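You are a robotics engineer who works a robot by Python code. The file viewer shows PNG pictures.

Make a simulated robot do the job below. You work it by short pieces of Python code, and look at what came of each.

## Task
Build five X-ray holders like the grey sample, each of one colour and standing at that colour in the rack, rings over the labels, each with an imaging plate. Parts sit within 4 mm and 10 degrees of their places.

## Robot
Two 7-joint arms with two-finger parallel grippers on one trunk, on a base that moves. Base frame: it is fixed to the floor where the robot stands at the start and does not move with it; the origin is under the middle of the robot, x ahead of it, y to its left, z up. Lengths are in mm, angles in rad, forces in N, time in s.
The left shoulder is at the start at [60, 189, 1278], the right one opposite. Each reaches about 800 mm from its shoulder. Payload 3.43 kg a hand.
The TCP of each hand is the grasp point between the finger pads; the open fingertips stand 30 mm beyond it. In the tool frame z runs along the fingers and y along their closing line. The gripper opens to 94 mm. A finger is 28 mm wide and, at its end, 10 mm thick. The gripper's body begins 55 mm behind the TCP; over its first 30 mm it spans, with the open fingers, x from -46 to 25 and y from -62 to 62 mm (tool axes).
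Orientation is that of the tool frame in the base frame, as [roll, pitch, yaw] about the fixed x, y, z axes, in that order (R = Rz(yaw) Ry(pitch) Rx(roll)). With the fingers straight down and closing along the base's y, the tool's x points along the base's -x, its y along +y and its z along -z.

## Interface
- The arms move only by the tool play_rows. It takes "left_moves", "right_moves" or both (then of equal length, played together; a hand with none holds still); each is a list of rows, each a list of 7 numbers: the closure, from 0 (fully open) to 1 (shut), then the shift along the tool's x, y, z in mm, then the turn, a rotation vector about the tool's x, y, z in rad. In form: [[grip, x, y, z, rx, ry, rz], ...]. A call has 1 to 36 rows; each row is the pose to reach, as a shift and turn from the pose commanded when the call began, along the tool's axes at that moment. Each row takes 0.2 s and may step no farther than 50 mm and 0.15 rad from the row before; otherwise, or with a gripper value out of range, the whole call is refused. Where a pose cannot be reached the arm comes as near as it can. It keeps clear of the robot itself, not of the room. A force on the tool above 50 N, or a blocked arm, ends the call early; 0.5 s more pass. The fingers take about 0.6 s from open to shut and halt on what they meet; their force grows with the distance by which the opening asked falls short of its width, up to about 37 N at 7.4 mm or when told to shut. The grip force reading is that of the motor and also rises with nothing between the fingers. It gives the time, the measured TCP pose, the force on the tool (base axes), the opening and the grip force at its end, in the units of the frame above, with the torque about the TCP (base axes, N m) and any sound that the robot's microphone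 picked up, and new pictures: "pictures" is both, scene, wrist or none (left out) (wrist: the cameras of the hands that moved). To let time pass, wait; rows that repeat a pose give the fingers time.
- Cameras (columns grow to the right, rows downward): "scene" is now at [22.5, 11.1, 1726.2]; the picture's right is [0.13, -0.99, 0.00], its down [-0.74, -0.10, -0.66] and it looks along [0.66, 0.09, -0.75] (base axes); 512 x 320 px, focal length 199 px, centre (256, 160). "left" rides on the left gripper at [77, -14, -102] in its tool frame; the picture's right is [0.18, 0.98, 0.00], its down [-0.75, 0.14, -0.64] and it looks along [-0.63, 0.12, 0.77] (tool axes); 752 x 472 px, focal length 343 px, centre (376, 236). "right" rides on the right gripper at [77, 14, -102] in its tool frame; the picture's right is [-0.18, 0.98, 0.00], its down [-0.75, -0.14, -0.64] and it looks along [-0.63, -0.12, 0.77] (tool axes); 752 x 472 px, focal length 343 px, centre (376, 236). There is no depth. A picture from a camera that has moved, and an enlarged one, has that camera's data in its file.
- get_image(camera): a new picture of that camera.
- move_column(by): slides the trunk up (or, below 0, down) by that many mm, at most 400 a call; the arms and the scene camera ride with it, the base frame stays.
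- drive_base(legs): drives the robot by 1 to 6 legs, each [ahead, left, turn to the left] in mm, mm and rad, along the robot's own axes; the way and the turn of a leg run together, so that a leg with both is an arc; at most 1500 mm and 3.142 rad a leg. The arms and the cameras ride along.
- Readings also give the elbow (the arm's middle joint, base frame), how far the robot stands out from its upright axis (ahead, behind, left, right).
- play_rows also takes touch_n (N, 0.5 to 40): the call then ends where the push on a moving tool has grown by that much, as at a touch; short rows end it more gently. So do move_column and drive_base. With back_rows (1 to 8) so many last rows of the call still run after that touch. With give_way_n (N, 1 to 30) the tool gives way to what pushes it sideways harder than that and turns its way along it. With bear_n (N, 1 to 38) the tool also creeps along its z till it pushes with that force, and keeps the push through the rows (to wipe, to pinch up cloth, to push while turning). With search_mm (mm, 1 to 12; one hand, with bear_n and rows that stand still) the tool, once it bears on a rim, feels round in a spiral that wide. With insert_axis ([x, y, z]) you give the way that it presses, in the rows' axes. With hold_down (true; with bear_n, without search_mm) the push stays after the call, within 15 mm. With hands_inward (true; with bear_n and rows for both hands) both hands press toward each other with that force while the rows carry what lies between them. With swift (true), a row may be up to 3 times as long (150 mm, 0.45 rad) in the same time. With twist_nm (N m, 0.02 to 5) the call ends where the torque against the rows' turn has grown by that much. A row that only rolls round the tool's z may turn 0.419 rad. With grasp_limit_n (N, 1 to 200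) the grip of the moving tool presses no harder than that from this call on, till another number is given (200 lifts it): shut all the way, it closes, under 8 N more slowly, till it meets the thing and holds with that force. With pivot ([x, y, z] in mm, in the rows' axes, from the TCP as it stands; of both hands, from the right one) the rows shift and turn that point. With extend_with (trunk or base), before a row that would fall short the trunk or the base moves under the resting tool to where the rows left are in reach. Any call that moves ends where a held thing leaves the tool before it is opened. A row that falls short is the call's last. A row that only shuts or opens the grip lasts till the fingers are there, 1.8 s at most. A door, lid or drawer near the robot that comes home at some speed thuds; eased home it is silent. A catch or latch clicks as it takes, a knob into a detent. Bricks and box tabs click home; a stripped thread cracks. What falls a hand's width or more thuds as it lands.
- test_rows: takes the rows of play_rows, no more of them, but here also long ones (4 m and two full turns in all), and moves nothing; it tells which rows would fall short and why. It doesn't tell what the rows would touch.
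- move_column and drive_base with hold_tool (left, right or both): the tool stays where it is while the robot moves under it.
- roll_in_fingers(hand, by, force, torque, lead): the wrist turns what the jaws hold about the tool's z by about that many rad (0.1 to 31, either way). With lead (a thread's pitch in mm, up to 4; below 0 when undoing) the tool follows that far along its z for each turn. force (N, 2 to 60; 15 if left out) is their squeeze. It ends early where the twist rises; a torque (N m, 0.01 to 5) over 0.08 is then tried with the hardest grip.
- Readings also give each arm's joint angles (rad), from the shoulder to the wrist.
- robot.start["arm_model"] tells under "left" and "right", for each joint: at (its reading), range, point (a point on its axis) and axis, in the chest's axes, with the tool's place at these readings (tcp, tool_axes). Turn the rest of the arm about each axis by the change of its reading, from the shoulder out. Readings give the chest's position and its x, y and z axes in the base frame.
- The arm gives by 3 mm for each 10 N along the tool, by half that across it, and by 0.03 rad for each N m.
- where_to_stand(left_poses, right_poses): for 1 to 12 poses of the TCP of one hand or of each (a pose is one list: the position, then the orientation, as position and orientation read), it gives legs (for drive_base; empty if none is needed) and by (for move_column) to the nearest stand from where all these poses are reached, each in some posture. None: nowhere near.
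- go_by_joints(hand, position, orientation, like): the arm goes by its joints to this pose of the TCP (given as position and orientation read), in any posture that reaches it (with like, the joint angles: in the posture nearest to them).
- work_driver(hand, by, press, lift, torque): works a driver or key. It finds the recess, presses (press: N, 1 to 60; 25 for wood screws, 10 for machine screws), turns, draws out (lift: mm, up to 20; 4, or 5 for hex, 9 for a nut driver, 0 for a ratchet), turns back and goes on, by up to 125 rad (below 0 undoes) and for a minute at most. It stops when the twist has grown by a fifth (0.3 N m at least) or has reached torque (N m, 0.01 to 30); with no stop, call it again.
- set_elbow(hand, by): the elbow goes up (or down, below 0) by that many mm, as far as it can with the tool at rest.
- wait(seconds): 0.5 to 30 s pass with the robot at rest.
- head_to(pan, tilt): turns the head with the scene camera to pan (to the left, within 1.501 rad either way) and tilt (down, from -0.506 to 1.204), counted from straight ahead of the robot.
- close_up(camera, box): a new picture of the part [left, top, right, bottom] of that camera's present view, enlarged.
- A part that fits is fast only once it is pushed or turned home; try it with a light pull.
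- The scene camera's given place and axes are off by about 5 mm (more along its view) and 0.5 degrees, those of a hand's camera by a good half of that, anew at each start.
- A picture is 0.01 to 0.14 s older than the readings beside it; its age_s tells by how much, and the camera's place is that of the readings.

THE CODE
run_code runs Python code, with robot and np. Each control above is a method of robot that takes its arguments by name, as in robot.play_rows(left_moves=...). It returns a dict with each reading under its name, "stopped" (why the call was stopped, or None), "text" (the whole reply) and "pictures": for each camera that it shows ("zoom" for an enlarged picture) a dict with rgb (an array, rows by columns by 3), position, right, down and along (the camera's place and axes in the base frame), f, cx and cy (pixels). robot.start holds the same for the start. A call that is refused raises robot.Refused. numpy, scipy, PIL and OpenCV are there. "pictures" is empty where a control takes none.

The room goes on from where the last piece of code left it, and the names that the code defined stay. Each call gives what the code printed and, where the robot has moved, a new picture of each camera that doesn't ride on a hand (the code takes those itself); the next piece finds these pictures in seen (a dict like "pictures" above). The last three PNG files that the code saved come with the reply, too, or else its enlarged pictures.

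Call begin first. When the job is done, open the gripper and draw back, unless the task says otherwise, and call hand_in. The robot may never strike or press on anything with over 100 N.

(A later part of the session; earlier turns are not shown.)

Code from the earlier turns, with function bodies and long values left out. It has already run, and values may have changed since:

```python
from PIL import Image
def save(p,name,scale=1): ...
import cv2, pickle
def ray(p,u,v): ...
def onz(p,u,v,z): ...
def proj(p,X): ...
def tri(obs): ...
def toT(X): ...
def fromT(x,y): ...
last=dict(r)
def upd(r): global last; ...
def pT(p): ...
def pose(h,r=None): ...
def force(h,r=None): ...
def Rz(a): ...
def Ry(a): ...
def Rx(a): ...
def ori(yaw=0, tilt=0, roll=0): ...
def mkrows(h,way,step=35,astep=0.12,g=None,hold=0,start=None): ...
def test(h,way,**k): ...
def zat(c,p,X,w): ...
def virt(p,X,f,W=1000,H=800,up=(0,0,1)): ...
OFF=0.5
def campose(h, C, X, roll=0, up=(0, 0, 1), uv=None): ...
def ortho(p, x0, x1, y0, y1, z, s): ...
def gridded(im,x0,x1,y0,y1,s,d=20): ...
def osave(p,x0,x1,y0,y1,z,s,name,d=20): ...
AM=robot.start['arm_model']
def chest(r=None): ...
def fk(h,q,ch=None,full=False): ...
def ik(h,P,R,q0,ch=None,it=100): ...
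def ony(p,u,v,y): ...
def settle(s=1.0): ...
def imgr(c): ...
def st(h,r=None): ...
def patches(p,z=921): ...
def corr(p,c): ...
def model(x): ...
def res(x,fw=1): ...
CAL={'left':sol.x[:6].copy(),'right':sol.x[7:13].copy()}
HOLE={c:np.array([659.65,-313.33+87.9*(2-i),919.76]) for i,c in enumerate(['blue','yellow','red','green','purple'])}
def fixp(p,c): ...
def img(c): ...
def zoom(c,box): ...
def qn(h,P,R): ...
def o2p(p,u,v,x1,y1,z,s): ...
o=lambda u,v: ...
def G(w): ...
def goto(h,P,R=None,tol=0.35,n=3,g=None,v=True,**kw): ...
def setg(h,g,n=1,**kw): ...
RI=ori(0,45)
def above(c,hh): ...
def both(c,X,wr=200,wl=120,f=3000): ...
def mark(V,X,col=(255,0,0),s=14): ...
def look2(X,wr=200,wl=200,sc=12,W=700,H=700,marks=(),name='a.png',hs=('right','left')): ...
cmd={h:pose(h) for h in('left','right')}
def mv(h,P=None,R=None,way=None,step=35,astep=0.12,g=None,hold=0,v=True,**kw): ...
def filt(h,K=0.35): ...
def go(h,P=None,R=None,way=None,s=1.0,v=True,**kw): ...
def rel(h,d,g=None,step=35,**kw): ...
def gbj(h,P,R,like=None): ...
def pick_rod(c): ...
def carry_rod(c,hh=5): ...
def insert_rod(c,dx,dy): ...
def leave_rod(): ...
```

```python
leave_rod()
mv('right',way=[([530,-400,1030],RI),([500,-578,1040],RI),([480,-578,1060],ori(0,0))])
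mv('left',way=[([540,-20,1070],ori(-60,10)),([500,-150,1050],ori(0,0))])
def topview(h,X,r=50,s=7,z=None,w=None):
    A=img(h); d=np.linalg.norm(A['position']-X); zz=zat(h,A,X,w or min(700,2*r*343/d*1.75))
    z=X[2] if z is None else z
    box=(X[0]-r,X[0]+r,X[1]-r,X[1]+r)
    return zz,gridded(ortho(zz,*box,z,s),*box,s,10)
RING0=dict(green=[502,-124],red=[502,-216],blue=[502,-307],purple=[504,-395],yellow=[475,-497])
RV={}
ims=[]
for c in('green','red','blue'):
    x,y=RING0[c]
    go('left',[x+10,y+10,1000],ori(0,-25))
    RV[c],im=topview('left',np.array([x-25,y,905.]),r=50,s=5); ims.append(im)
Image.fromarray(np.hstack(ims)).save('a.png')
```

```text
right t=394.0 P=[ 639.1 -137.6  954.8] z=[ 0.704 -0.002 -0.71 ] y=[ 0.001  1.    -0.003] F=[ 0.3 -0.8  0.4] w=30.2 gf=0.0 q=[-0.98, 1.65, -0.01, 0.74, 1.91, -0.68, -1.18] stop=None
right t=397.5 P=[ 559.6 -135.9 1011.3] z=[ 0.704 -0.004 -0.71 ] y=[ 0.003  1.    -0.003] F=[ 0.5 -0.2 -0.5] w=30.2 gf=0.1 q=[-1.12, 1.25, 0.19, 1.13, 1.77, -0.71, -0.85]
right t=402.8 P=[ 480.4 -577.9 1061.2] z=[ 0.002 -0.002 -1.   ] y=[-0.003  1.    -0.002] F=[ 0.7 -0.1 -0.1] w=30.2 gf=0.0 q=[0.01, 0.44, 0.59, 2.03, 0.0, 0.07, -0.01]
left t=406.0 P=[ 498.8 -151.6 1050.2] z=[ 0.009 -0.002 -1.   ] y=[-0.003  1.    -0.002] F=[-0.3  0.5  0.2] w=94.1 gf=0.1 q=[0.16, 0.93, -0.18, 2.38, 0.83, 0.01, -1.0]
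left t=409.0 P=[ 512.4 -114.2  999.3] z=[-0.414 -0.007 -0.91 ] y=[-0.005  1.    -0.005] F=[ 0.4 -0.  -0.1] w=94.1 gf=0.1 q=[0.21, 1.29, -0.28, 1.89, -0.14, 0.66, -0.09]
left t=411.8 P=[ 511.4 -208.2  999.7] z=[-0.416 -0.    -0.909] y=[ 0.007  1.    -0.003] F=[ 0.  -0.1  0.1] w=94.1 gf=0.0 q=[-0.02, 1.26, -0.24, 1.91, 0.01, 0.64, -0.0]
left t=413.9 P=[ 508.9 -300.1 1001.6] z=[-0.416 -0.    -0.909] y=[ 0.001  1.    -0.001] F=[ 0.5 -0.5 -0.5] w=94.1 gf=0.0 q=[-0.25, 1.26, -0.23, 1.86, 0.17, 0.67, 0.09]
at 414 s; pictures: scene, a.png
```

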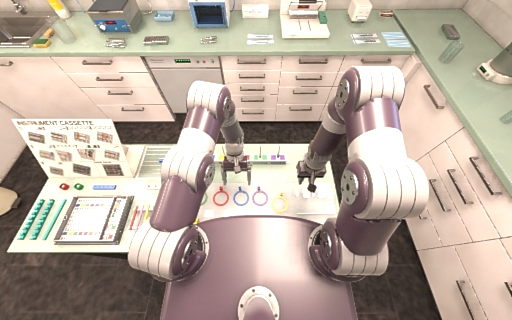

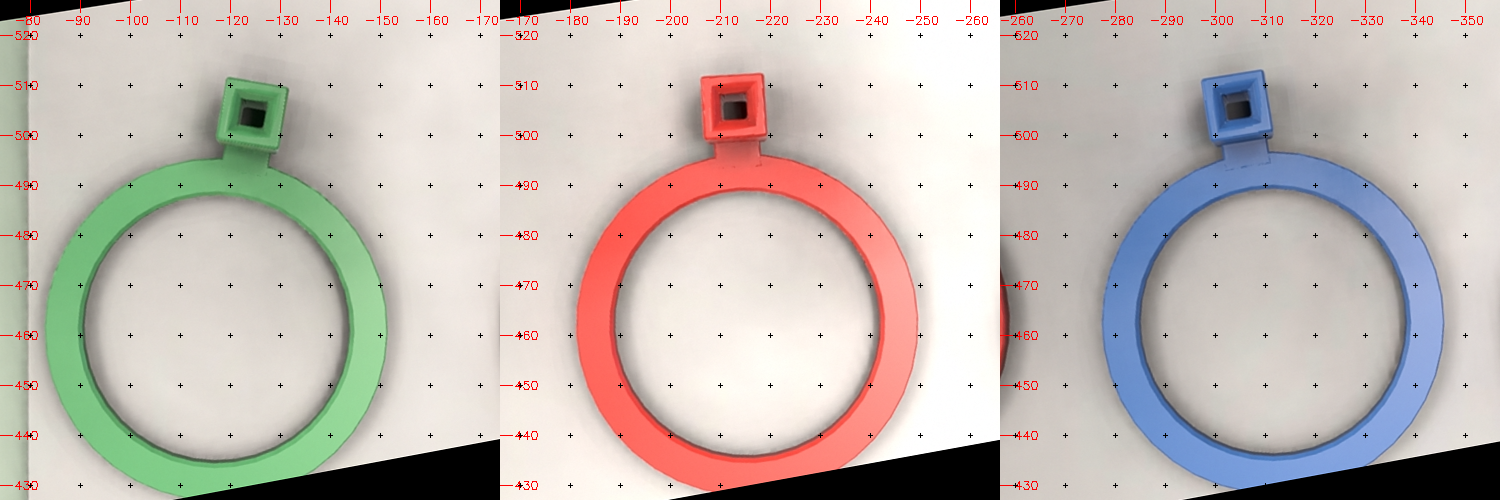

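```python
RING=dict(green=(504.4,-124.6,-10.3),red=(505.8,-212.6,3.0),blue=(506.2,-304.0,9.4))
def ring_down(h,c):
    x,y,a=RING[c]; R=ori(a,0)
    go(h,[x,y,975],R,g=G(28),v=False)
    go(h,[x,y,945],R,s=0.6,step=15)
    r=mv(h,[x,y,922.5],R,step=4,touch_n=4)
    settle(0.8)
    if not r['stopped']: filt(h)
    A=img(h); z=zat(h,A,[x-10,y,900],260); V=virt(z,[x-10,y,900],1600,900,700); save(V,'a.png'); return r
mv('left',[500,-215,1010],ori(0,-20),v=False)
mv('left',[500,-215,1000],ori(0,0))
r=ring_down('left','blue')
```

```text
left t=416.0 P=[ 501.1 -214.3  999.9] z=[ 0.005  0.003 -1.   ] y=[-0.002  1.     0.003] F=[0.1 0.5 0.7] w=94.1 gf=0.1 q=[-0.05, 1.05, -0.06, 2.25, 0.01, -0.1, 0.03]
left t=419.9 P=[ 506.7 -302.5  945.1] z=[ 0.    -0.002 -1.   ] y=[-0.166  0.986 -0.002] F=[-0.1 -1.2 -0.4] w=27.5 gf=0.0 q=[-0.32, 1.23, -0.03, 2.03, 0.0, -0.09, 0.48]
left t=421.6 P=[ 505.7 -303.9  921.3] z=[ 0.    -0.002 -1.   ] y=[-0.166  0.986 -0.002] F=[-0.2  0.9 -0.8] w=27.5 gf=0.2 q=[-0.33, 1.29, -0.02, 1.97, 0.0, -0.11, 0.49]
at 422 s; pictures: scene, a.png
```

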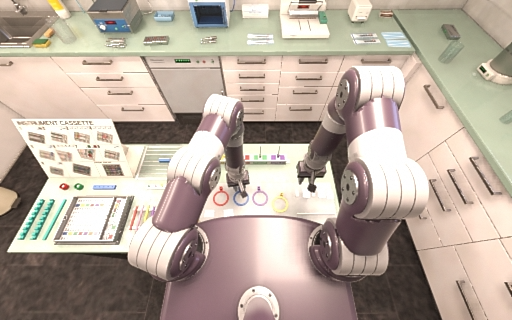

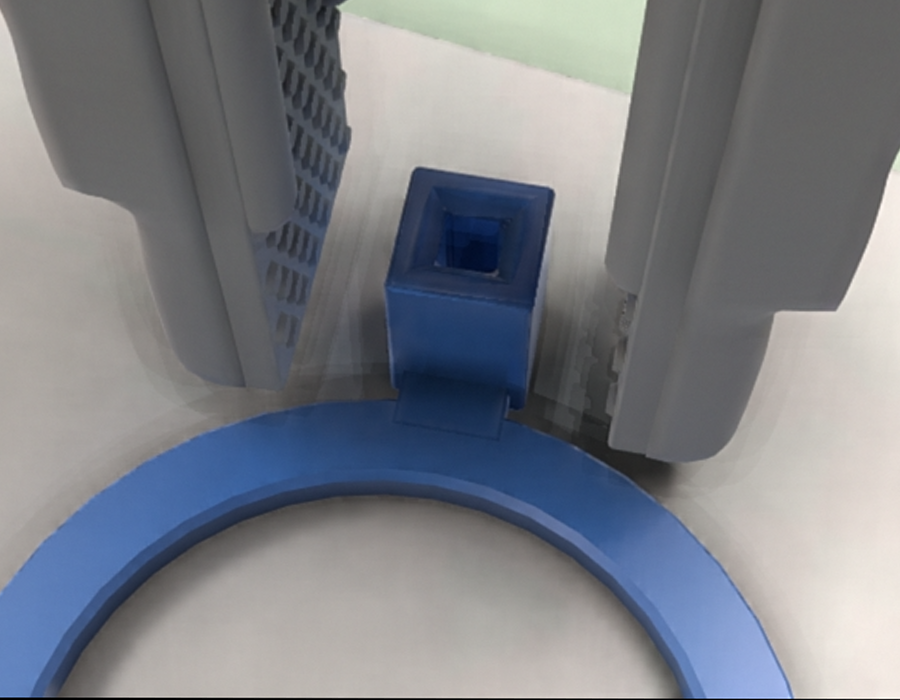

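```python
def intool(p):
    h=p['h']; s=-1 if h=='left' else 1
    q=dict(p); A=np.array([[-0.183*s,0.983,0],[-0.7535,-0.140*s,-0.6425],[-0.6315,-0.118*s,0.7665]]).T
    q['position']=np.array([77.3,14.3*s,-102.]); q['right'],q['down'],q['along']=A.T
    return corr(q,CAL[h])
setg('left',1.0,n=2)
rel('left',[0,0,30],step=8); settle(0.6)
A=img('left'); At=intool(A); z=zat('left',At,[10,0,20],300); zt=intool(z)
def ortho_t(zt,zz,r=30,s=14,cx=0):
    # view along tool z ; up = -x_tool ; left = +y_tool
    xs=cx-r+(np.arange(int(2*r*s))+.5)/s; ys=r-(np.arange(int(2*r*s))+.5)/s
    Y,X=np.meshgrid(ys,xs); uv=proj(zt,np.stack([X,Y,np.full_like(X,zz)],-1)).astype(np.float32)
    im=cv2.remap(np.ascontiguousarray(zt['rgb']),uv[...,0]-OFF,uv[...,1]-OFF,cv2.INTER_CUBIC)
    for x in range(int(np.ceil((cx-r)/10))*10,int(cx+r)+1,10):
        for y in range(-(r//10)*10,r+1,10): cv2.drawMarker(im,(int((r-y)*s),int((x-cx+r)*s)),(255,0,0),0,10 if (x or y) else 24,1)
    return im
Image.fromarray(ortho_t(zt,921.8-905,r=25)).save('b.png')
RTOP=1025.0
go('left',way=[([520,-250,1080],ori(0,0)),([659.65,-137.5,1080],ori(0,0))])
way=[([520,-450,1080],ori(40,10)),([580,-290,1050],ori(60,40))]
print(test('right',way)); go('right',way=way,g=0)
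Vs=look2(np.array([659.65,-137.5,1030]),wr=260,wl=260,sc=9,hs=('left','right'))
```

```text
left t=423.1 P=[ 505.8 -303.4  921.6] z=[ 0.    -0.002 -1.   ] y=[-0.166  0.986 -0.002] F=[0.4 0.2 0. ] w=12.1 gf=36.5 q=[-0.33, 1.29, -0.02, 1.97, 0.0, -0.1, 0.49] stop=None
left t=424.3 P=[ 505.8 -303.5  952.9] z=[ 0.    -0.002 -1.   ] y=[-0.166  0.986 -0.002] F=[-0.9  0.9 -0.1] w=12.1 gf=37.1 q=[-0.33, 1.2, -0.02, 2.05, 0.0, -0.09, 0.49]
left t=428.9 P=[ 657.  -140.5 1081.4] z=[ 0.004 -0.002 -1.   ] y=[-0.004  1.    -0.002] F=[-0.6  0.1 -0.3] w=12.1 gf=37.1 q=[0.13, 1.07, -0.2, 1.7, 0.0, 0.56, -0.13]
every row is in reach
right t=432.8 P=[ 578.6 -289.4 1050.6] z=[ 0.32   0.561 -0.764] y=[-0.866  0.5    0.004] F=[-0.1  0.3  0.5] w=93.9 gf=0.1 q=[-0.5, 0.23, 1.68, 0.63, 1.66, 0.34, -2.09]
at 433 s; pictures: scene, b.png, a.png
```

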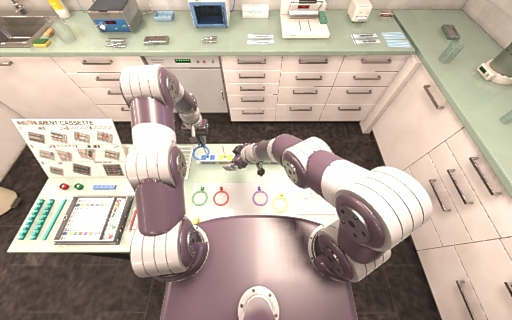

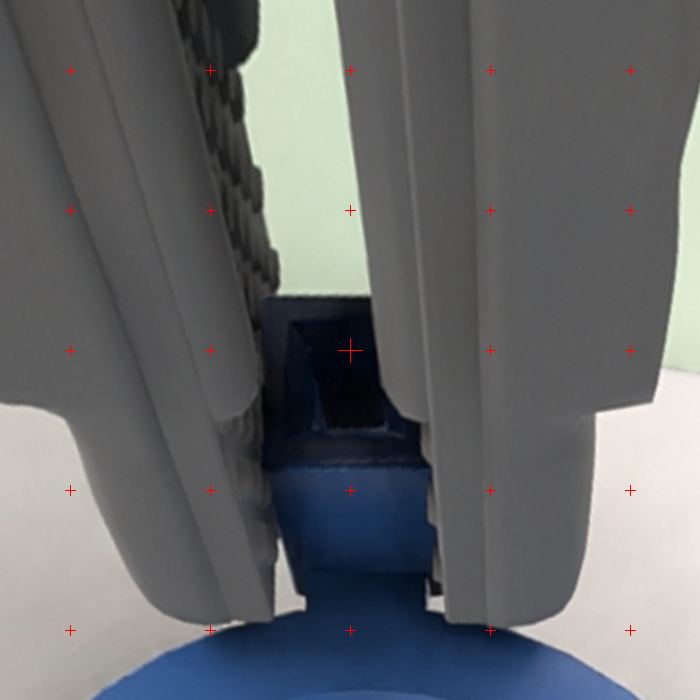

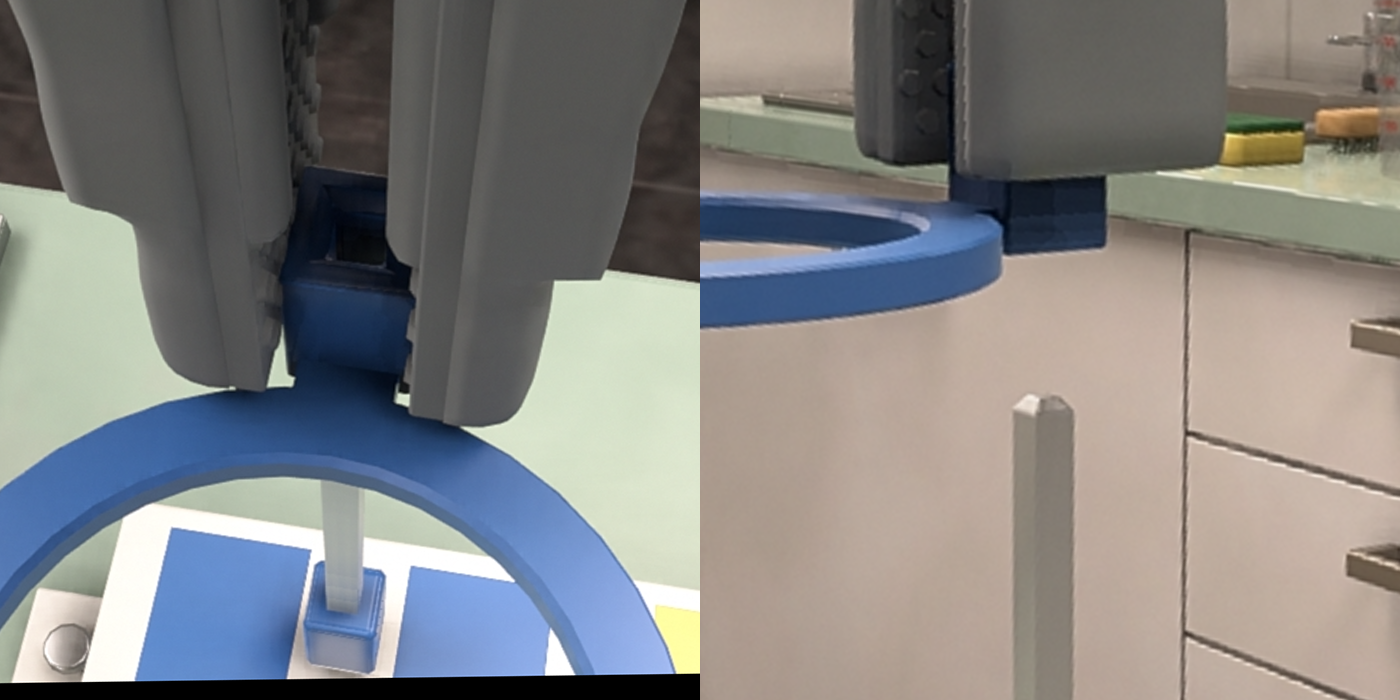

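```python
def corr2(Vs,up1,ut1,up2,ut2,sc):
    A=np.array([Vs[0]['right'][:2],Vs[1]['right'][:2]]); d=np.linalg.solve(A,[(ut1-up1)/sc,(ut2-up2)/sc]); print('corr',d); return d
d=corr2(Vs,348,343,328,343.5,9)
rel('left',[d[0],d[1],-13],step=5); settle(1.0)
Vs=look2(np.array([659.65,-137.5,1026]),wr=200,wl=160,sc=14,hs=('left','right'))
```

```text
corr [2.645 1.012]
left t=433.8 P=[ 662.1 -137.4 1069.3] z=[ 0.002 -0.002 -1.   ] y=[-0.004  1.    -0.002] F=[ 0.1 -0.  -0.2] w=12.1 gf=37.5 q=[0.13, 1.11, -0.2, 1.67, 0.0, 0.56, -0.14]
at 435 s; pictures: scene, a.png
```

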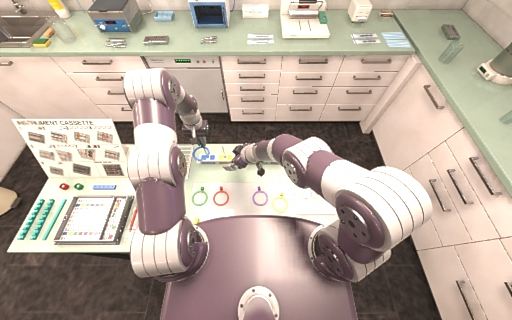

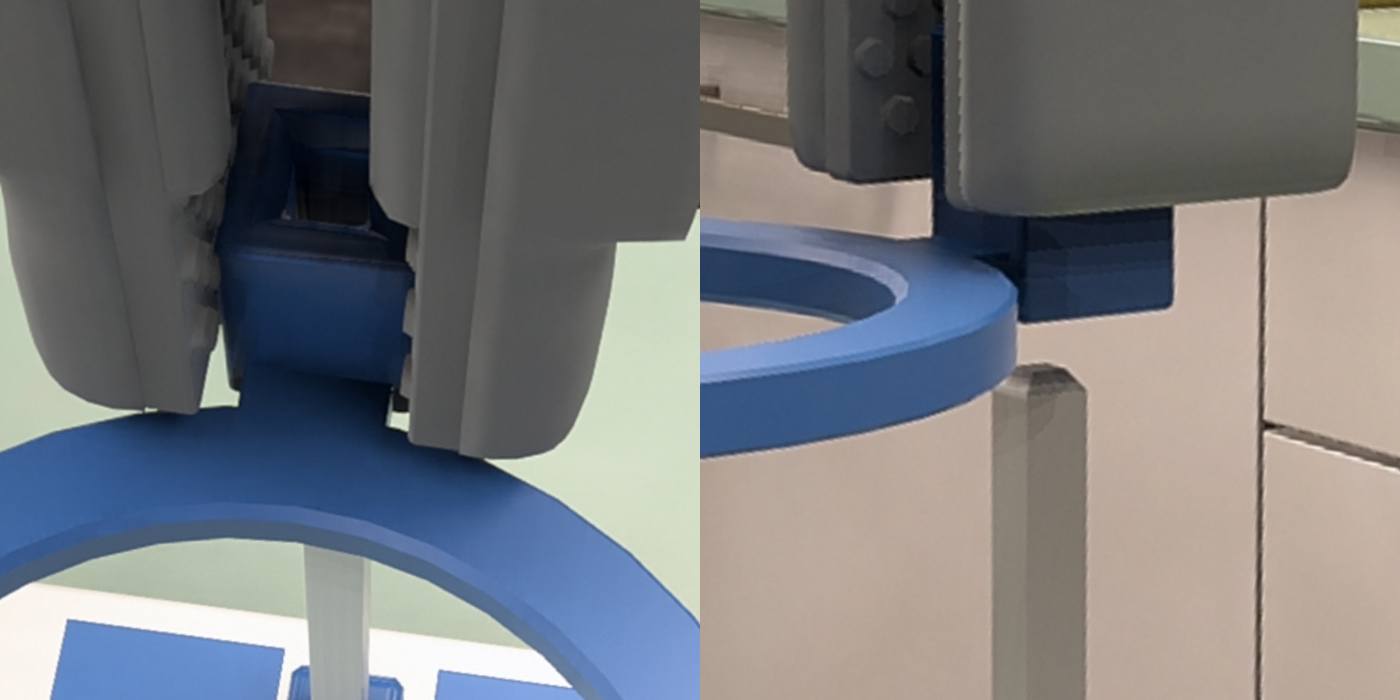

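```python
d=corr2(Vs,320,336,352.5,340,14)
rel('left',[d[0]*0.8,d[1]*0.8,0],v=False); settle(0.6)
r=rel('left',[0,0,-16],step=1.5,touch_n=8); settle(0.8); print(st('left'))
Vs=look2(np.array([659.65,-137.5,1026]),wr=200,wl=160,sc=14,hs=('left','right'))
```

```text
corr [-1.93  -1.432]
left t=438.3 P=[ 659.2 -137.6 1052.1] z=[ 0.002 -0.002 -1.   ] y=[-0.004  1.    -0.002] F=[ 0.6 -0.5  0.3] w=12.1 gf=36.6 q=[0.13, 1.14, -0.19, 1.66, 0.0, 0.53, -0.14]
left t=439.1 P=[ 659.  -137.8 1052. ] z=[ 0.002 -0.002 -1.   ] y=[-0.004  1.    -0.002] F=[ 0.1 -0.8  0.3] w=12.1 gf=37.2 q=[0.13, 1.14, -0.19, 1.66, 0.0, 0.53, -0.14] stop=None
at 439 s; pictures: scene, a.png
```

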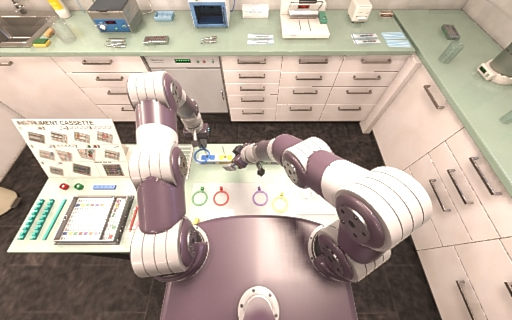

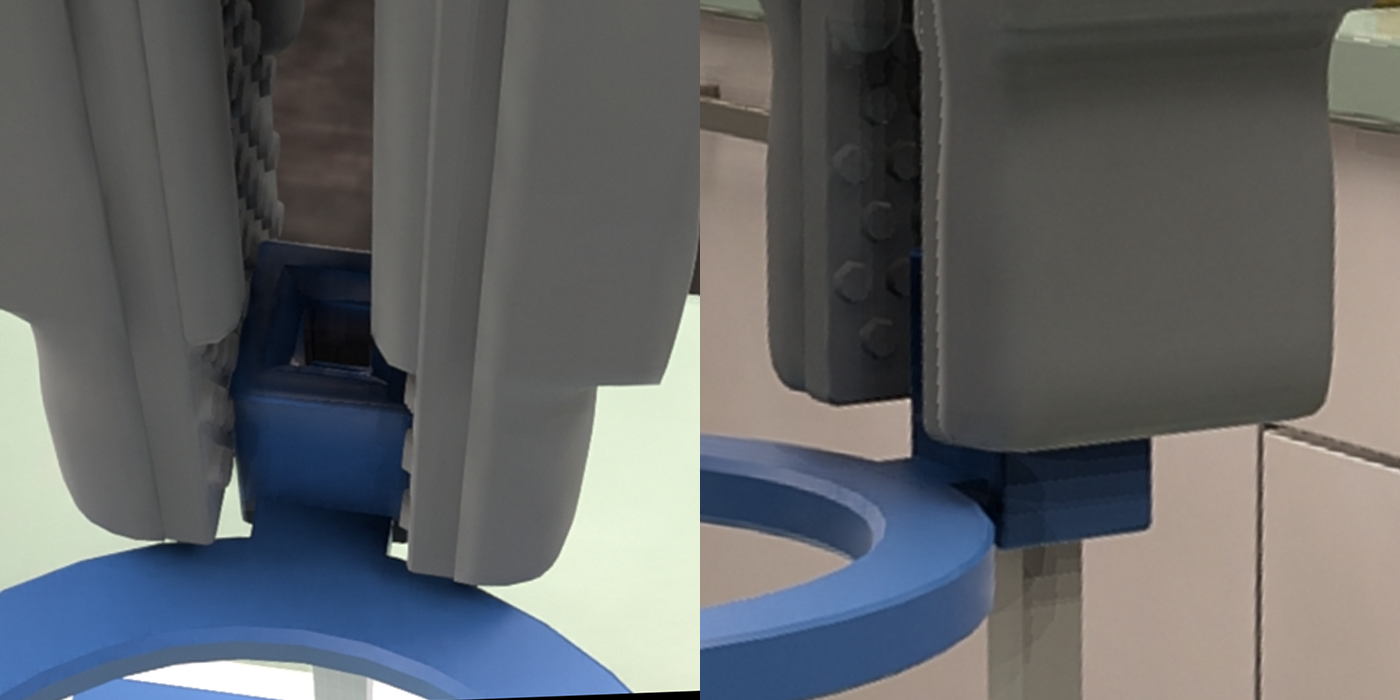

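```python
r=rel('left',[0.3,0,-78],step=3,touch_n=8); settle(0.8); print(st('left'))
Vs=look2(np.array([659.65,-137.5,950]),wr=260,wl=200,sc=9,hs=('left','right'))
```

```text
left t=444.9 P=[ 660.4 -137.7  983.9] z=[ 0.004 -0.004 -1.   ] y=[-0.004  1.    -0.004] F=[-0.6 -1.   1.4] w=12.1 gf=37.1 q=[0.13, 1.3, -0.14, 1.53, 0.0, 0.45, -0.14]
  | stopped in row 26 (left hand): the force on the tool changed by as much as was asked; the commanded pose now lies on the row's line, as far along as the tool got
left t=445.7 P=[ 660.3 -137.7  983.9] z=[ 0.002 -0.004 -1.   ] y=[-0.004  1.    -0.004] F=[0.1 0.3 1.1] w=12.1 gf=36.8 q=[0.13, 1.3, -0.14, 1.53, 0.0, 0.45, -0.14] stop=None
at 446 s; pictures: scene, a.png
```

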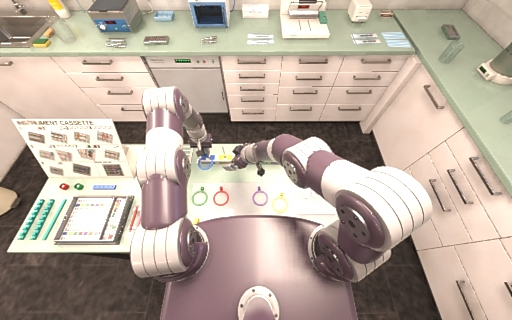

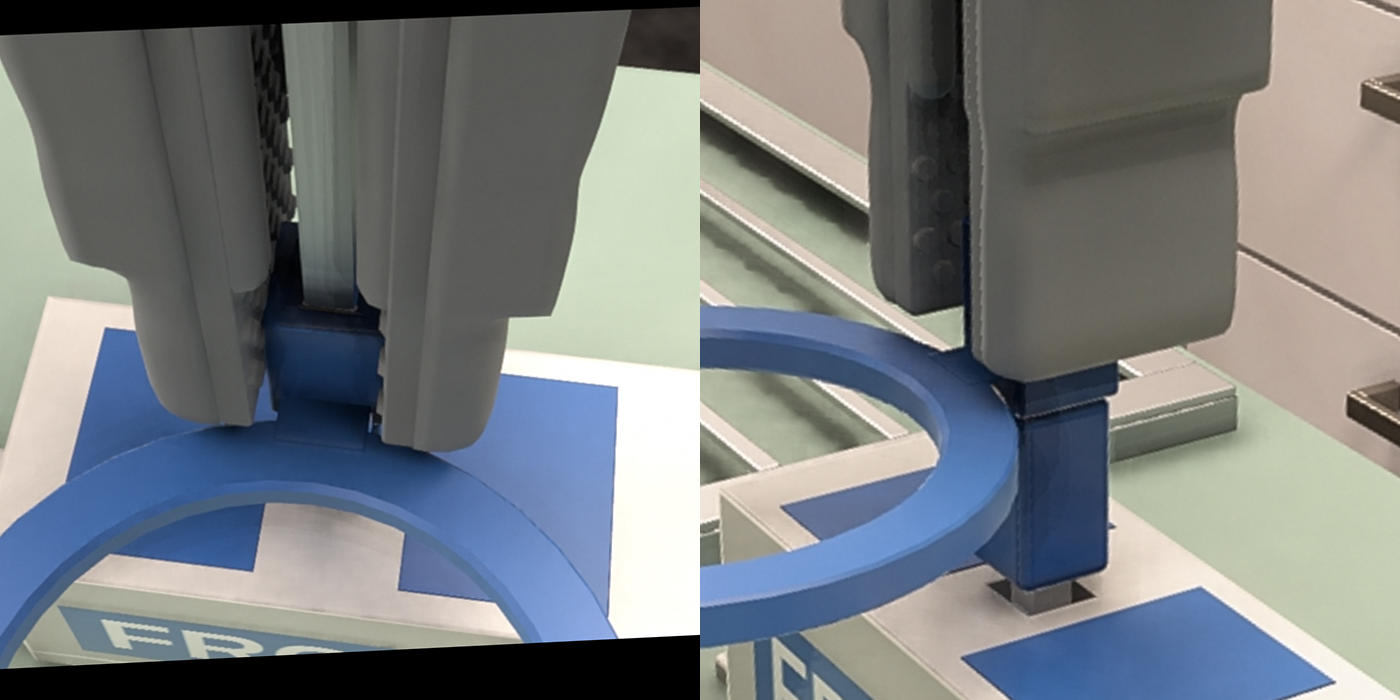

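```python
def ring_leave(h):
    setg(h,G(32),n=2)
    P,R=cmd[h]; mv(h,[P[0],P[1],1085],R,step=15,v=False); go(h,[560,P[1],1085],R)
ring_leave('left')
mv('right',way=[([540,-380,1060],ori(40,20)),([510,-420,1040],ori(0,-25))])
ims=[]
for c in('purple','yellow'):
    x,y=RING0[c]
    go('right',[x-5,y-10,1000],ori(0,-25))
    RV[c],im=topview('right',np.array([x-25,y,905.]),r=50,s=6); ims.append(im); print(RV[c]['position'])
Image.fromarray(np.hstack(ims)).save('a.png')
```

```text
left t=446.4 P=[ 660.3 -137.9  983.8] z=[ 0.002 -0.004 -1.   ] y=[-0.004  1.    -0.004] F=[-0.8  0.2 -0.2] w=32.2 gf=0.1 q=[0.13, 1.3, -0.14, 1.53, 0.0, 0.45, -0.14] stop=None
left t=450.3 P=[ 561.8 -138.  1080.6] z=[ 0.002 -0.004 -1.   ] y=[-0.004  1.    -0.004] F=[-0.6 -0.3 -0.4] w=32.2 gf=0.0 q=[0.17, 0.83, -0.04, 2.06, 0.01, 0.28, -0.18]
right t=453.9 P=[ 509.4 -420.2 1039.4] z=[-0.423  0.008 -0.906] y=[0.004 1.    0.007] F=[-0.3  0.3 -0.2] w=93.9 gf=0.1 q=[-0.37, 1.19, -0.24, 1.84, 0.24, 0.77, 0.18]
right t=455.6 P=[ 498.7 -405.4  998.1] z=[-0.423  0.005 -0.906] y=[0.    1.    0.006] F=[0.3 0.1 0.2] w=93.9 gf=0.0 q=[-0.42, 1.28, -0.21, 1.78, 0.28, 0.7, 0.17]
[ 466.807 -390.713 1124.535]
right t=458.2 P=[ 469.3 -506.4 1000.9] z=[-0.424  0.003 -0.906] y=[0.003 1.    0.001] F=[-0.5  0.4  0.7] w=93.9 gf=0.0 q=[-0.19, 1.17, -0.11, 2.0, 0.18, 0.52, 0.03]
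[ 438.713 -491.242 1126.836]
at 458 s; pictures: scene, a.png
```

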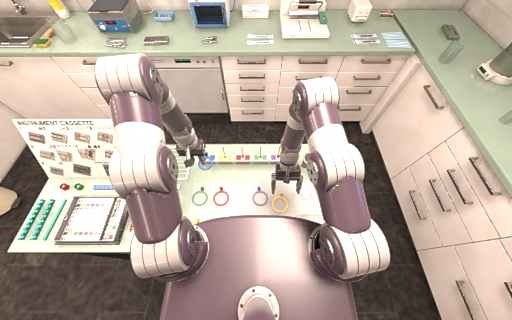

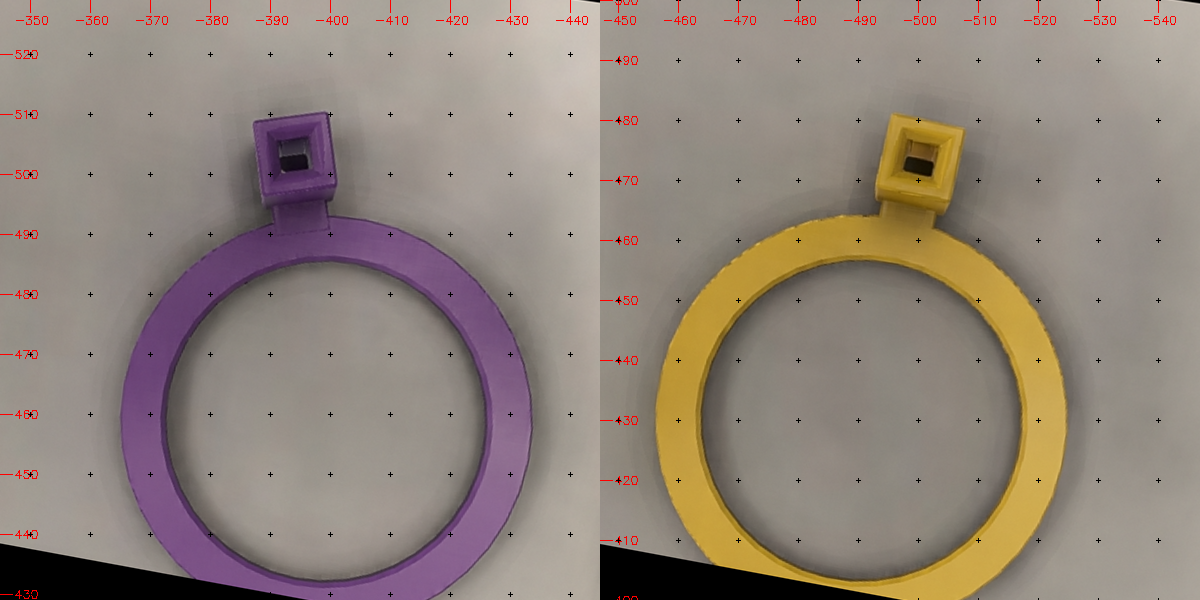

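```python
RING.update(purple=(503.2,-394.0,7.5),yellow=(474.0,-500.5,-12.6),green=(503,-124.6,-10.3),red=(504,-212.6,3.0))
mv('right',[470,-575,1010],ori(0,-20),v=False)
mv('right',[490,-575,1000],ori(0,0))
r=ring_down('right','purple')
```

```text
right t=460.2 P=[ 488.8 -576.7 1000.3] z=[ 0.003 -0.001 -1.   ] y=[ 0.004  1.    -0.001] F=[ 0.1 -0.  -0.4] w=93.9 gf=0.0 q=[-0.01, 1.02, 0.02, 2.25, 0.0, -0.15, 0.01]
right t=464.8 P=[ 503.5 -396.2  944.7] z=[ 0.001 -0.002 -1.   ] y=[-0.133  0.991 -0.003] F=[-0.1 -0.4  0.2] w=27.8 gf=0.1 q=[-0.54, 1.22, 0.03, 1.88, -0.13, 0.02, 0.55]
right t=466.3 P=[ 503.8 -396.1  920.2] z=[ 0.    -0.003 -1.   ] y=[-0.133  0.991 -0.003] F=[-0.5  0.2  0.9] w=27.8 gf=0.0 q=[-0.54, 1.22, 0.15, 1.75, -0.21, 0.01, 0.62]
at 467 s; pictures: scene, a.png
```

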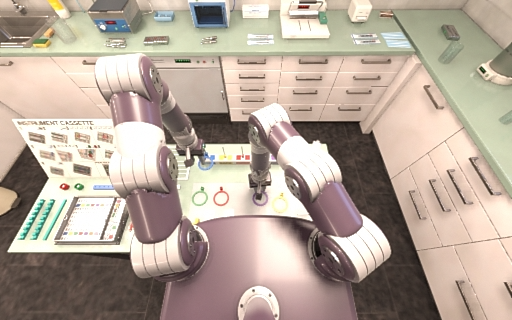

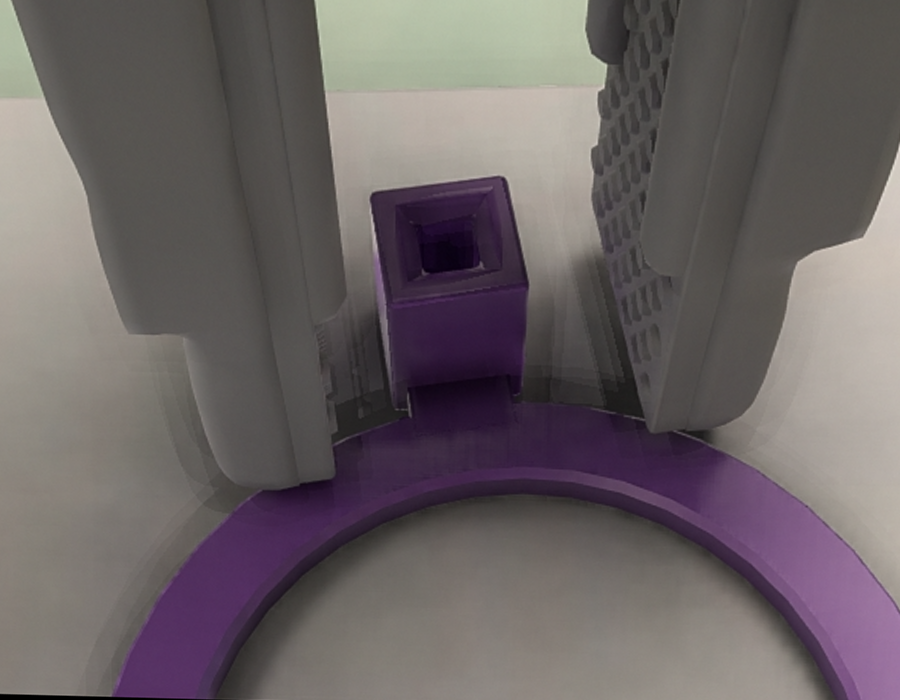

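```python
rel('right',[0,2.3,1.5]); settle(0.6)
def ring_grab(h):
    setg(h,1.0,n=2); zg=cmd[h][0][2]
    if not 10.5<last[h+'_gripper_width']<13.5: raise Exception('bad grip')
    rel(h,[0,0,30],step=8,v=False); settle(0.6)
    A=img(h); zt=intool(zat(h,intool(A),[10,0,20],300))
    Image.fromarray(ortho_t(zt,zg-905,r=20,s=12)).save('b.png')
def observe(o,y,z=1050):
    s=1 if o=='left' else -1
    P,R=cmd[o]
    way=[([min(P[0],540),P[1],max(P[2],1060)],R),([530,y+s*200,1070],ori(-s*40,10)),([565,y+s*150,z],ori(-s*60,40))]
    t=test(o,way)
    if 'every' not in t: raise Exception(t)
    go(o,way=way,g=G(70))
def hover(h,c,z,dx=0,dy=0):
    y=HOLE[c][1]
    go(h,way=[([min(540,cmd[h][0][0]),cmd[h][0][1],1050],cmd[h][1]),([540,y,z+12],ori(0,0)),([659.65+dx,y+dy,z+12],ori(0,0))],v=False)
    go(h,[659.65+dx,y+dy,z],ori(0,0),step=5)
ring_grab('right')
hover('right','purple',1068)
observe('left',HOLE['purple'][1])
Vs=look2(np.array([659.65,HOLE['purple'][1],1026]),wr=200,wl=160,sc=14,hs=('right','left'))
```

```text
right t=467.7 P=[ 504.  -391.8  921.7] z=[ 0.004 -0.004 -1.   ] y=[-0.133  0.991 -0.005] F=[ 0.5  1.1 -0.8] w=27.8 gf=0.1 q=[-0.55, 1.21, 0.17, 1.74, -0.22, 0.02, 0.64]
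right t=469.1 P=[ 502.  -393.6  923. ] z=[ 0.001 -0.005 -1.   ] y=[-0.133  0.991 -0.005] F=[-0.1 -0.2 -0.2] w=11.8 gf=36.6 q=[-0.55, 1.21, 0.16, 1.75, -0.21, 0.02, 0.63] stop=None
right t=476.6 P=[ 660.3 -490.3 1067.8] z=[ 0.001 -0.002 -1.   ] y=[ 0.002  1.    -0.002] F=[-0.8 -0.2  0.5] w=11.8 gf=36.7 q=[-0.19, 1.04, -0.06, 1.59, -0.0, 0.56, 0.2]
left t=480.9 P=[ 565.3 -337.  1050.8] z=[ 0.322 -0.554 -0.767] y=[0.866 0.501 0.001] F=[-0.2 -0.5  0.7] w=69.9 gf=0.1 q=[-0.08, 0.03, 1.66, 1.05, 1.63, 0.56, -2.48]
at 481 s; pictures: scene, b.png, a.png
```

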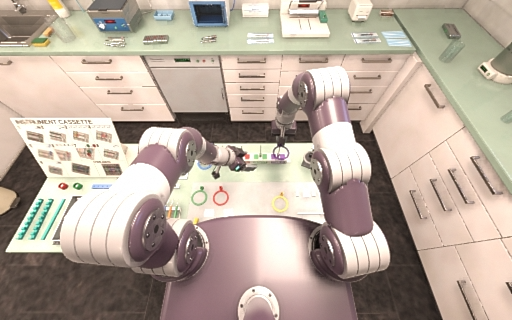

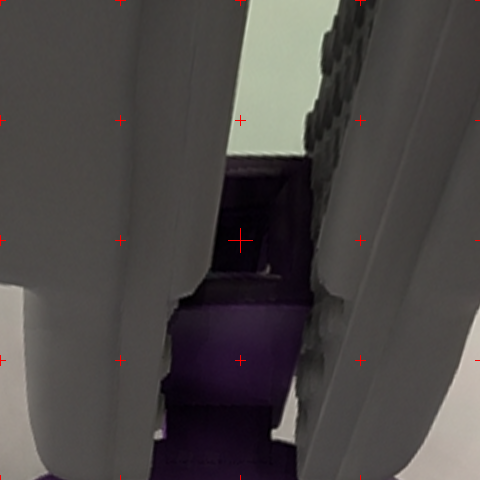

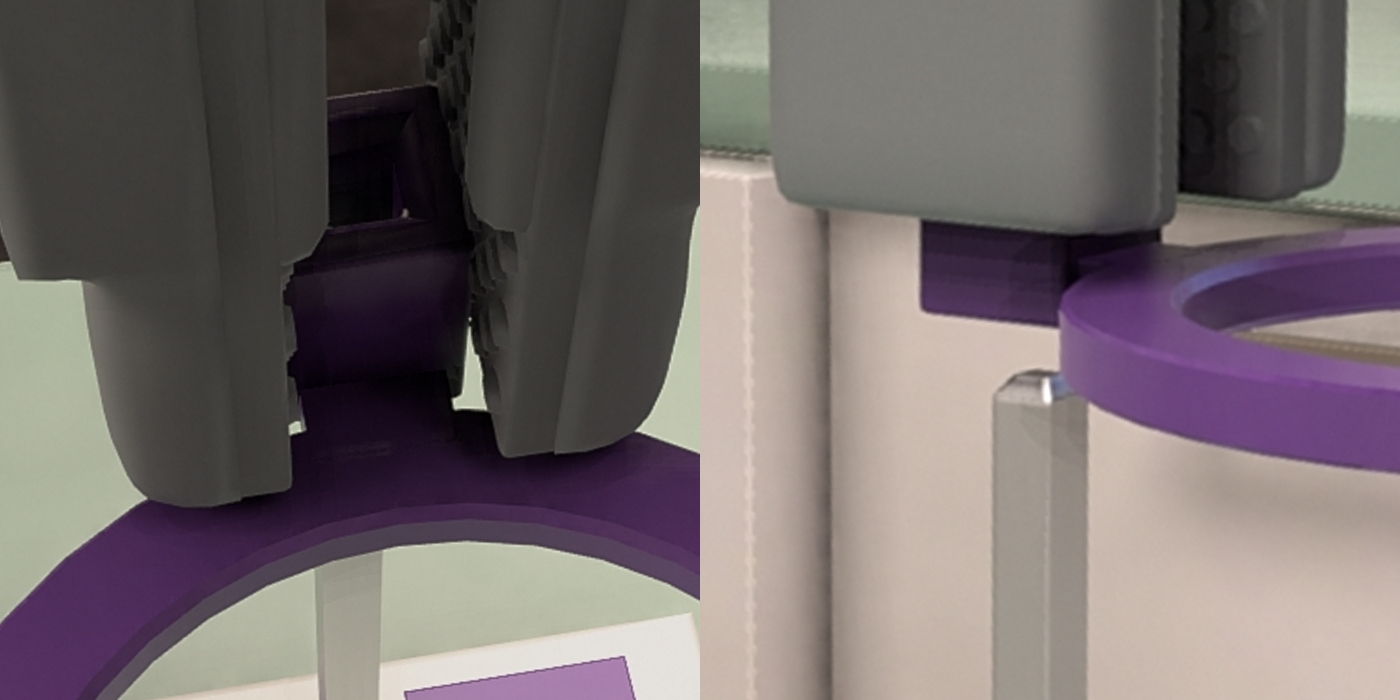

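```python
def ring_on(h,c,d):
    rel(h,[d[0],d[1],0],v=False); settle(0.6)
    for i in range(4):
        P,R=cmd[h]; r=mv(h,[P[0],P[1],1050],R,step=1.5,touch_n=8,v=False)
        if not r['stopped']: break
        settle(0.6); F=force(h); print('F',F)
        if pose(h)[0][2]>1062.5: raise Exception('on the rim')
        rel(h,np.r_[np.clip(F[:2]*0.15,-.5,.5),0],v=False)
    else: raise Exception('stuck')
    P,R=cmd[h]; r=mv(h,[P[0],P[1],975],R,step=3,touch_n=8); settle(0.8)
    o='left' if h=='right' else 'right'
    return look2(np.array([659.65,HOLE[c][1],950]),wr=260,wl=200,sc=9,hs=(h,o))
d=corr2(Vs,359,348,340,340.5,14)
Vs=ring_on('right','purple',d*0.8)
```

```text
corr [-0.64   0.907]
right t=490.5 P=[ 660.  -488.3  982.7] z=[ 0.001 -0.002 -1.   ] y=[ 0.002  1.    -0.002] F=[ 0.3 -0.6  1. ] w=11.8 gf=36.7 q=[-0.19, 1.25, -0.07, 1.5, -0.0, 0.46, 0.2]
  | stopped in row 25 (right hand): the force on the tool changed by as much as was asked; the commanded pose now lies on the row's line, as far along as the tool got
at 491 s; pictures: scene, a.png
```

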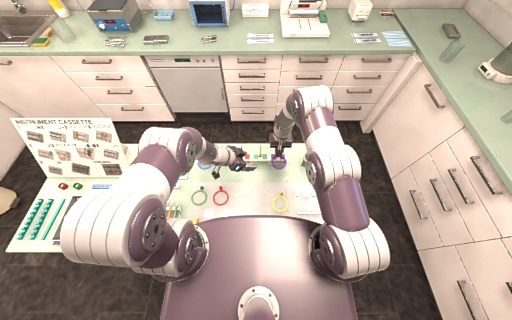

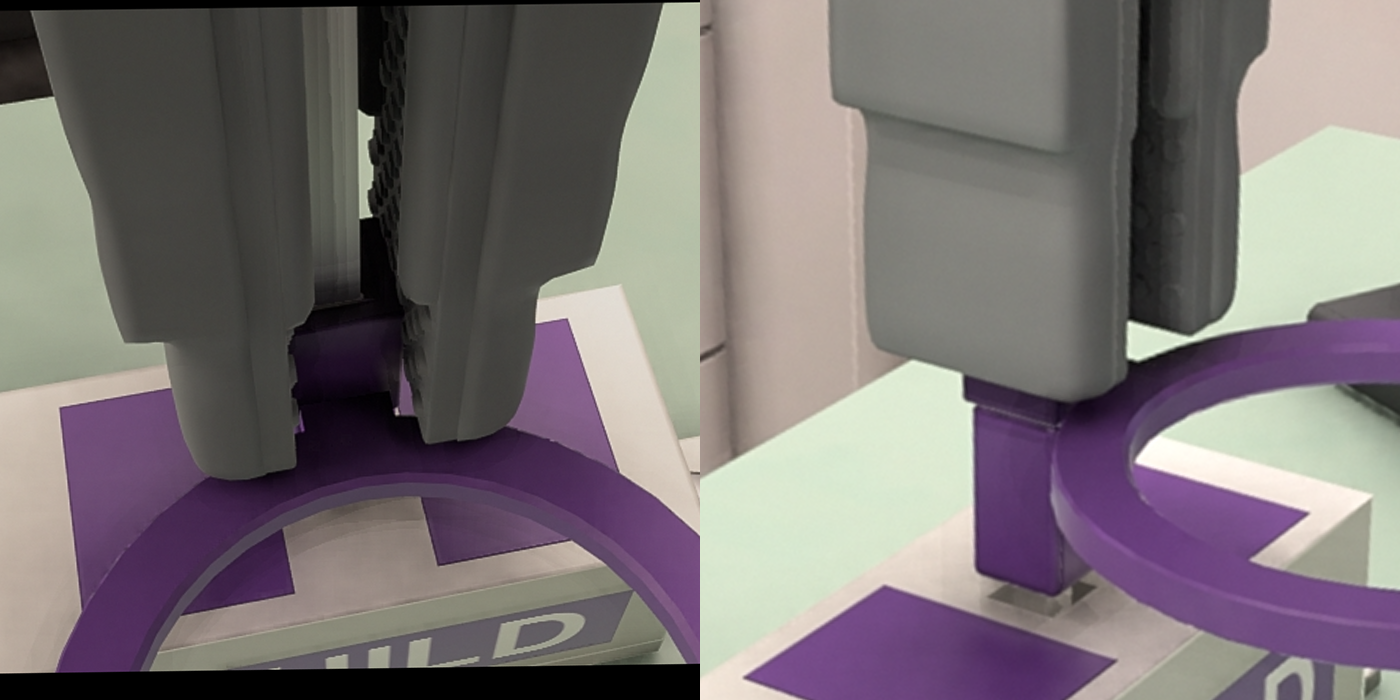

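```python
def unobserve(o,P=None):
    s=1 if o=='left' else -1
    y=cmd[o][0][1]
    go(o,way=[([530,y+s*50,1070],ori(-s*40,10)),(P if P is not None else [510,y+s*60,1070],ori(0,0))])
ring_leave('right')
go('right',[480,-720,1110],ori(0,0))
unobserve('left')
x,y,a=RING['yellow']; print(test('left',[([x,y,1000],ori(a,0)),([x,y,922],ori(a,0))]))
r=ring_down('left','yellow')
```

```text
right t=492.1 P=[ 659.6 -488.1  982.8] z=[ 0.001 -0.002 -1.   ] y=[ 0.002  1.    -0.002] F=[-0.4 -0.5 -0.3] w=32.2 gf=0.0 q=[-0.19, 1.25, -0.07, 1.5, -0.0, 0.46, 0.2] stop=None
right t=496.1 P=[ 558.1 -489.8 1082.5] z=[ 0.001 -0.002 -1.   ] y=[ 0.002  1.    -0.002] F=[ 0.1  0.3 -0.5] w=32.2 gf=0.0 q=[-0.24, 0.77, 0.04, 2.02, -0.01, 0.3, 0.26]
right t=499.7 P=[ 482.4 -718.6 1109.8] z=[-0.001  0.003 -1.   ] y=[0.001 1.    0.003] F=[ 0.1 -0.5 -0.2] w=32.2 gf=0.1 q=[0.47, 0.58, 0.12, 2.21, 0.01, 0.24, -0.48]
left t=502.7 P=[ 518.9 -282.8 1069.9] z=[ 0.077 -0.037 -0.996] y=[ 0.324  0.946 -0.011] F=[-0.6 -0.1  0.6] w=69.9 gf=0.1 q=[-0.24, 0.82, -0.06, 2.29, 1.21, 0.02, -1.3]
  | left hand out of reach, approached as far as the arm can: row 10 (row 10: the arm can't take that pose from this posture; short by 3.0 mm and 0.105 rad)
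Traceback (most recent call last):
  File "code63", line 8, in <module>
    unobserve('left')
    ~~~~~~~~~^^^^^^^^
  File "code63", line 5, in unobserve
    go(o,way=[([530,y+s*50,1070],ori(-s*40,10)),(P if P is not None else [510,y+s*60,1070],ori(0,0))])
    ~~^^^^^^^^^^^^^^^^^^^^^^^^^^^^^^^^^^^^^^^^^^^^^^^^^^^^^^^^^^^^^^^^^^^^^^^^^^^^^^^^^^^^^^^^^^^^^^^^
  File "code43", line 28, in go
    if r['stopped'] or r['short']: raise Exception('move failed')
                                   ^^^^^^^^^^^^^^^^^^^^^^^^^^^^^^
Exception: move failed
at 503 s; pictures: scene
```

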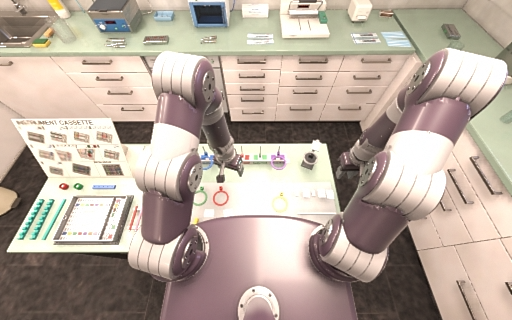

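```python
def qn(h,P,R):
    q0=np.array(AM[h]['at']); q0[1:4]=[0.9,0.05,2.0]
    return ik(h,P,R,q0)[0]
def unobserve(o,P=None):
    s=1 if o=='left' else -1
    y=cmd[o][0][1]
    mv(o,[520,y+s*50,1085],ori(-s*40,12),v=False)
    P=np.array(P if P is not None else [520,y+s*50,1100],float)
    gbj(o,P,ori(0,0),qn(o,P,ori(0,0))); settle(0.8); filt(o)
P=np.array([520,-290,1100.]); gbj('left',P,ori(0,0),qn('left',P,ori(0,0))); settle(); filt('left')
x,y,a=RING['yellow']; print(test('left',[([x,y,1000],ori(a,0)),([x,y,922],ori(a,0))]))
r=ring_down('left','yellow')
```

```text
left t=504.5 P=[ 518.9 -289.  1098.9] z=[ 0.     0.002 -1.   ] y=[0.002 1.    0.002] F=[-0.8  0.9  0. ] w=69.9 gf=0.0 q=[-0.28, 0.82, -0.23, 2.31, -0.01, 0.23, 0.28] stop=None [-0.276, 0.824, -0.227, 2.314, -0.007, 0.23, 0.276]
every row is in reach
left t=509.8 P=[ 475.2 -501.7  944.9] z=[-0.001 -0.    -1.   ] y=[ 0.215  0.977 -0.001] F=[ 0.9 -0.3 -0.1] w=28.1 gf=0.0 q=[-0.84, 1.33, -0.16, 1.75, 0.01, 0.21, 0.6]
left t=511.4 P=[ 475.6 -500.7  921.9] z=[-0.001 -0.    -1.   ] y=[ 0.215  0.977 -0.001] F=[ 0.6  0.3 -0.2] w=28.1 gf=0.1 q=[-0.83, 1.39, -0.14, 1.7, 0.01, 0.19, 0.6]
at 512 s; pictures: scene, a.png
```

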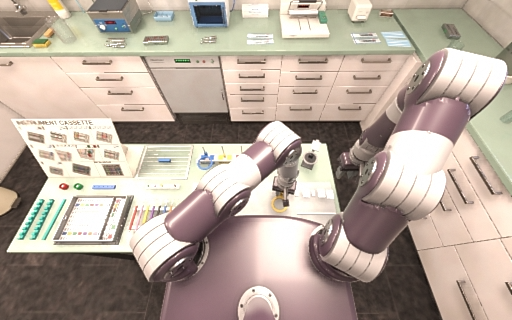

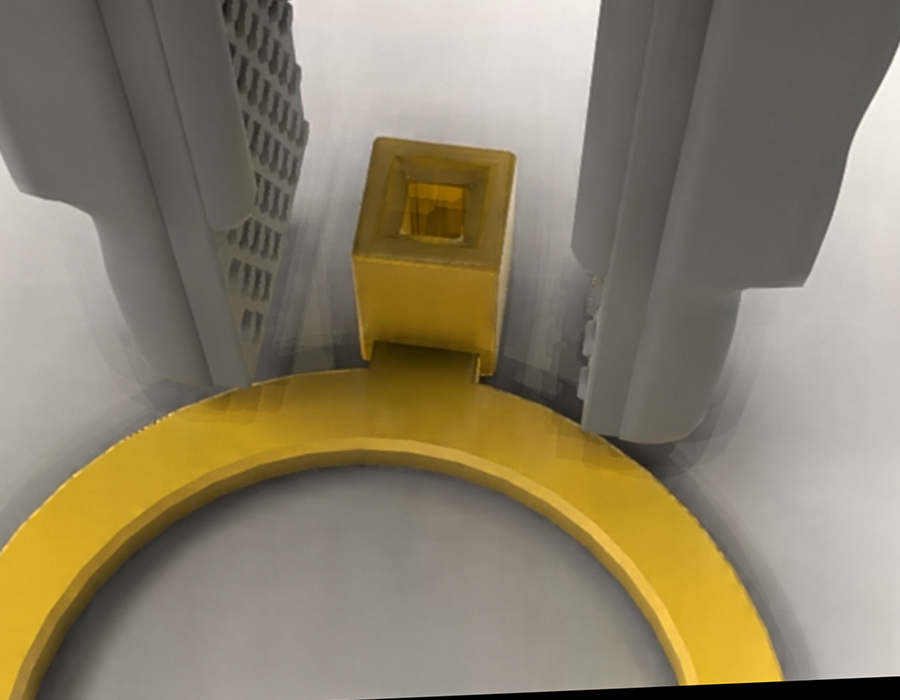

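```python
ring_grab('left')
hover('left','yellow',1068,dx=0.5)
observe('right',HOLE['yellow'][1])
Vs=look2(np.array([659.65,HOLE['yellow'][1],1026]),wr=200,wl=160,sc=14,hs=('left','right'))
```

```text
left t=513.0 P=[ 475.4 -500.5  922.2] z=[-0.003  0.    -1.   ] y=[ 0.215  0.977 -0.001] F=[ 1.   0.1 -0.8] w=12.2 gf=37.1 q=[-0.83, 1.39, -0.14, 1.7, 0.01, 0.2, 0.6] stop=None
left t=521.5 P=[ 660.3 -226.3 1069.2] z=[-0.     0.004 -1.   ] y=[-0.001  1.     0.004] F=[-0.3 -0.3  0.1] w=12.2 gf=37.1 q=[-0.06, 1.07, -0.15, 1.67, -0.01, 0.55, 0.06]
right t=527.0 P=[ 564.3 -374.2 1051. ] z=[ 0.322  0.557 -0.765] y=[-0.866  0.5   -0.   ] F=[-0.3 -0.4 -0.1] w=69.9 gf=0.0 q=[-0.29, 0.06, 1.68, 0.96, 1.8, 0.47, -2.45]
at 527 s; pictures: scene, b.png, a.png
```

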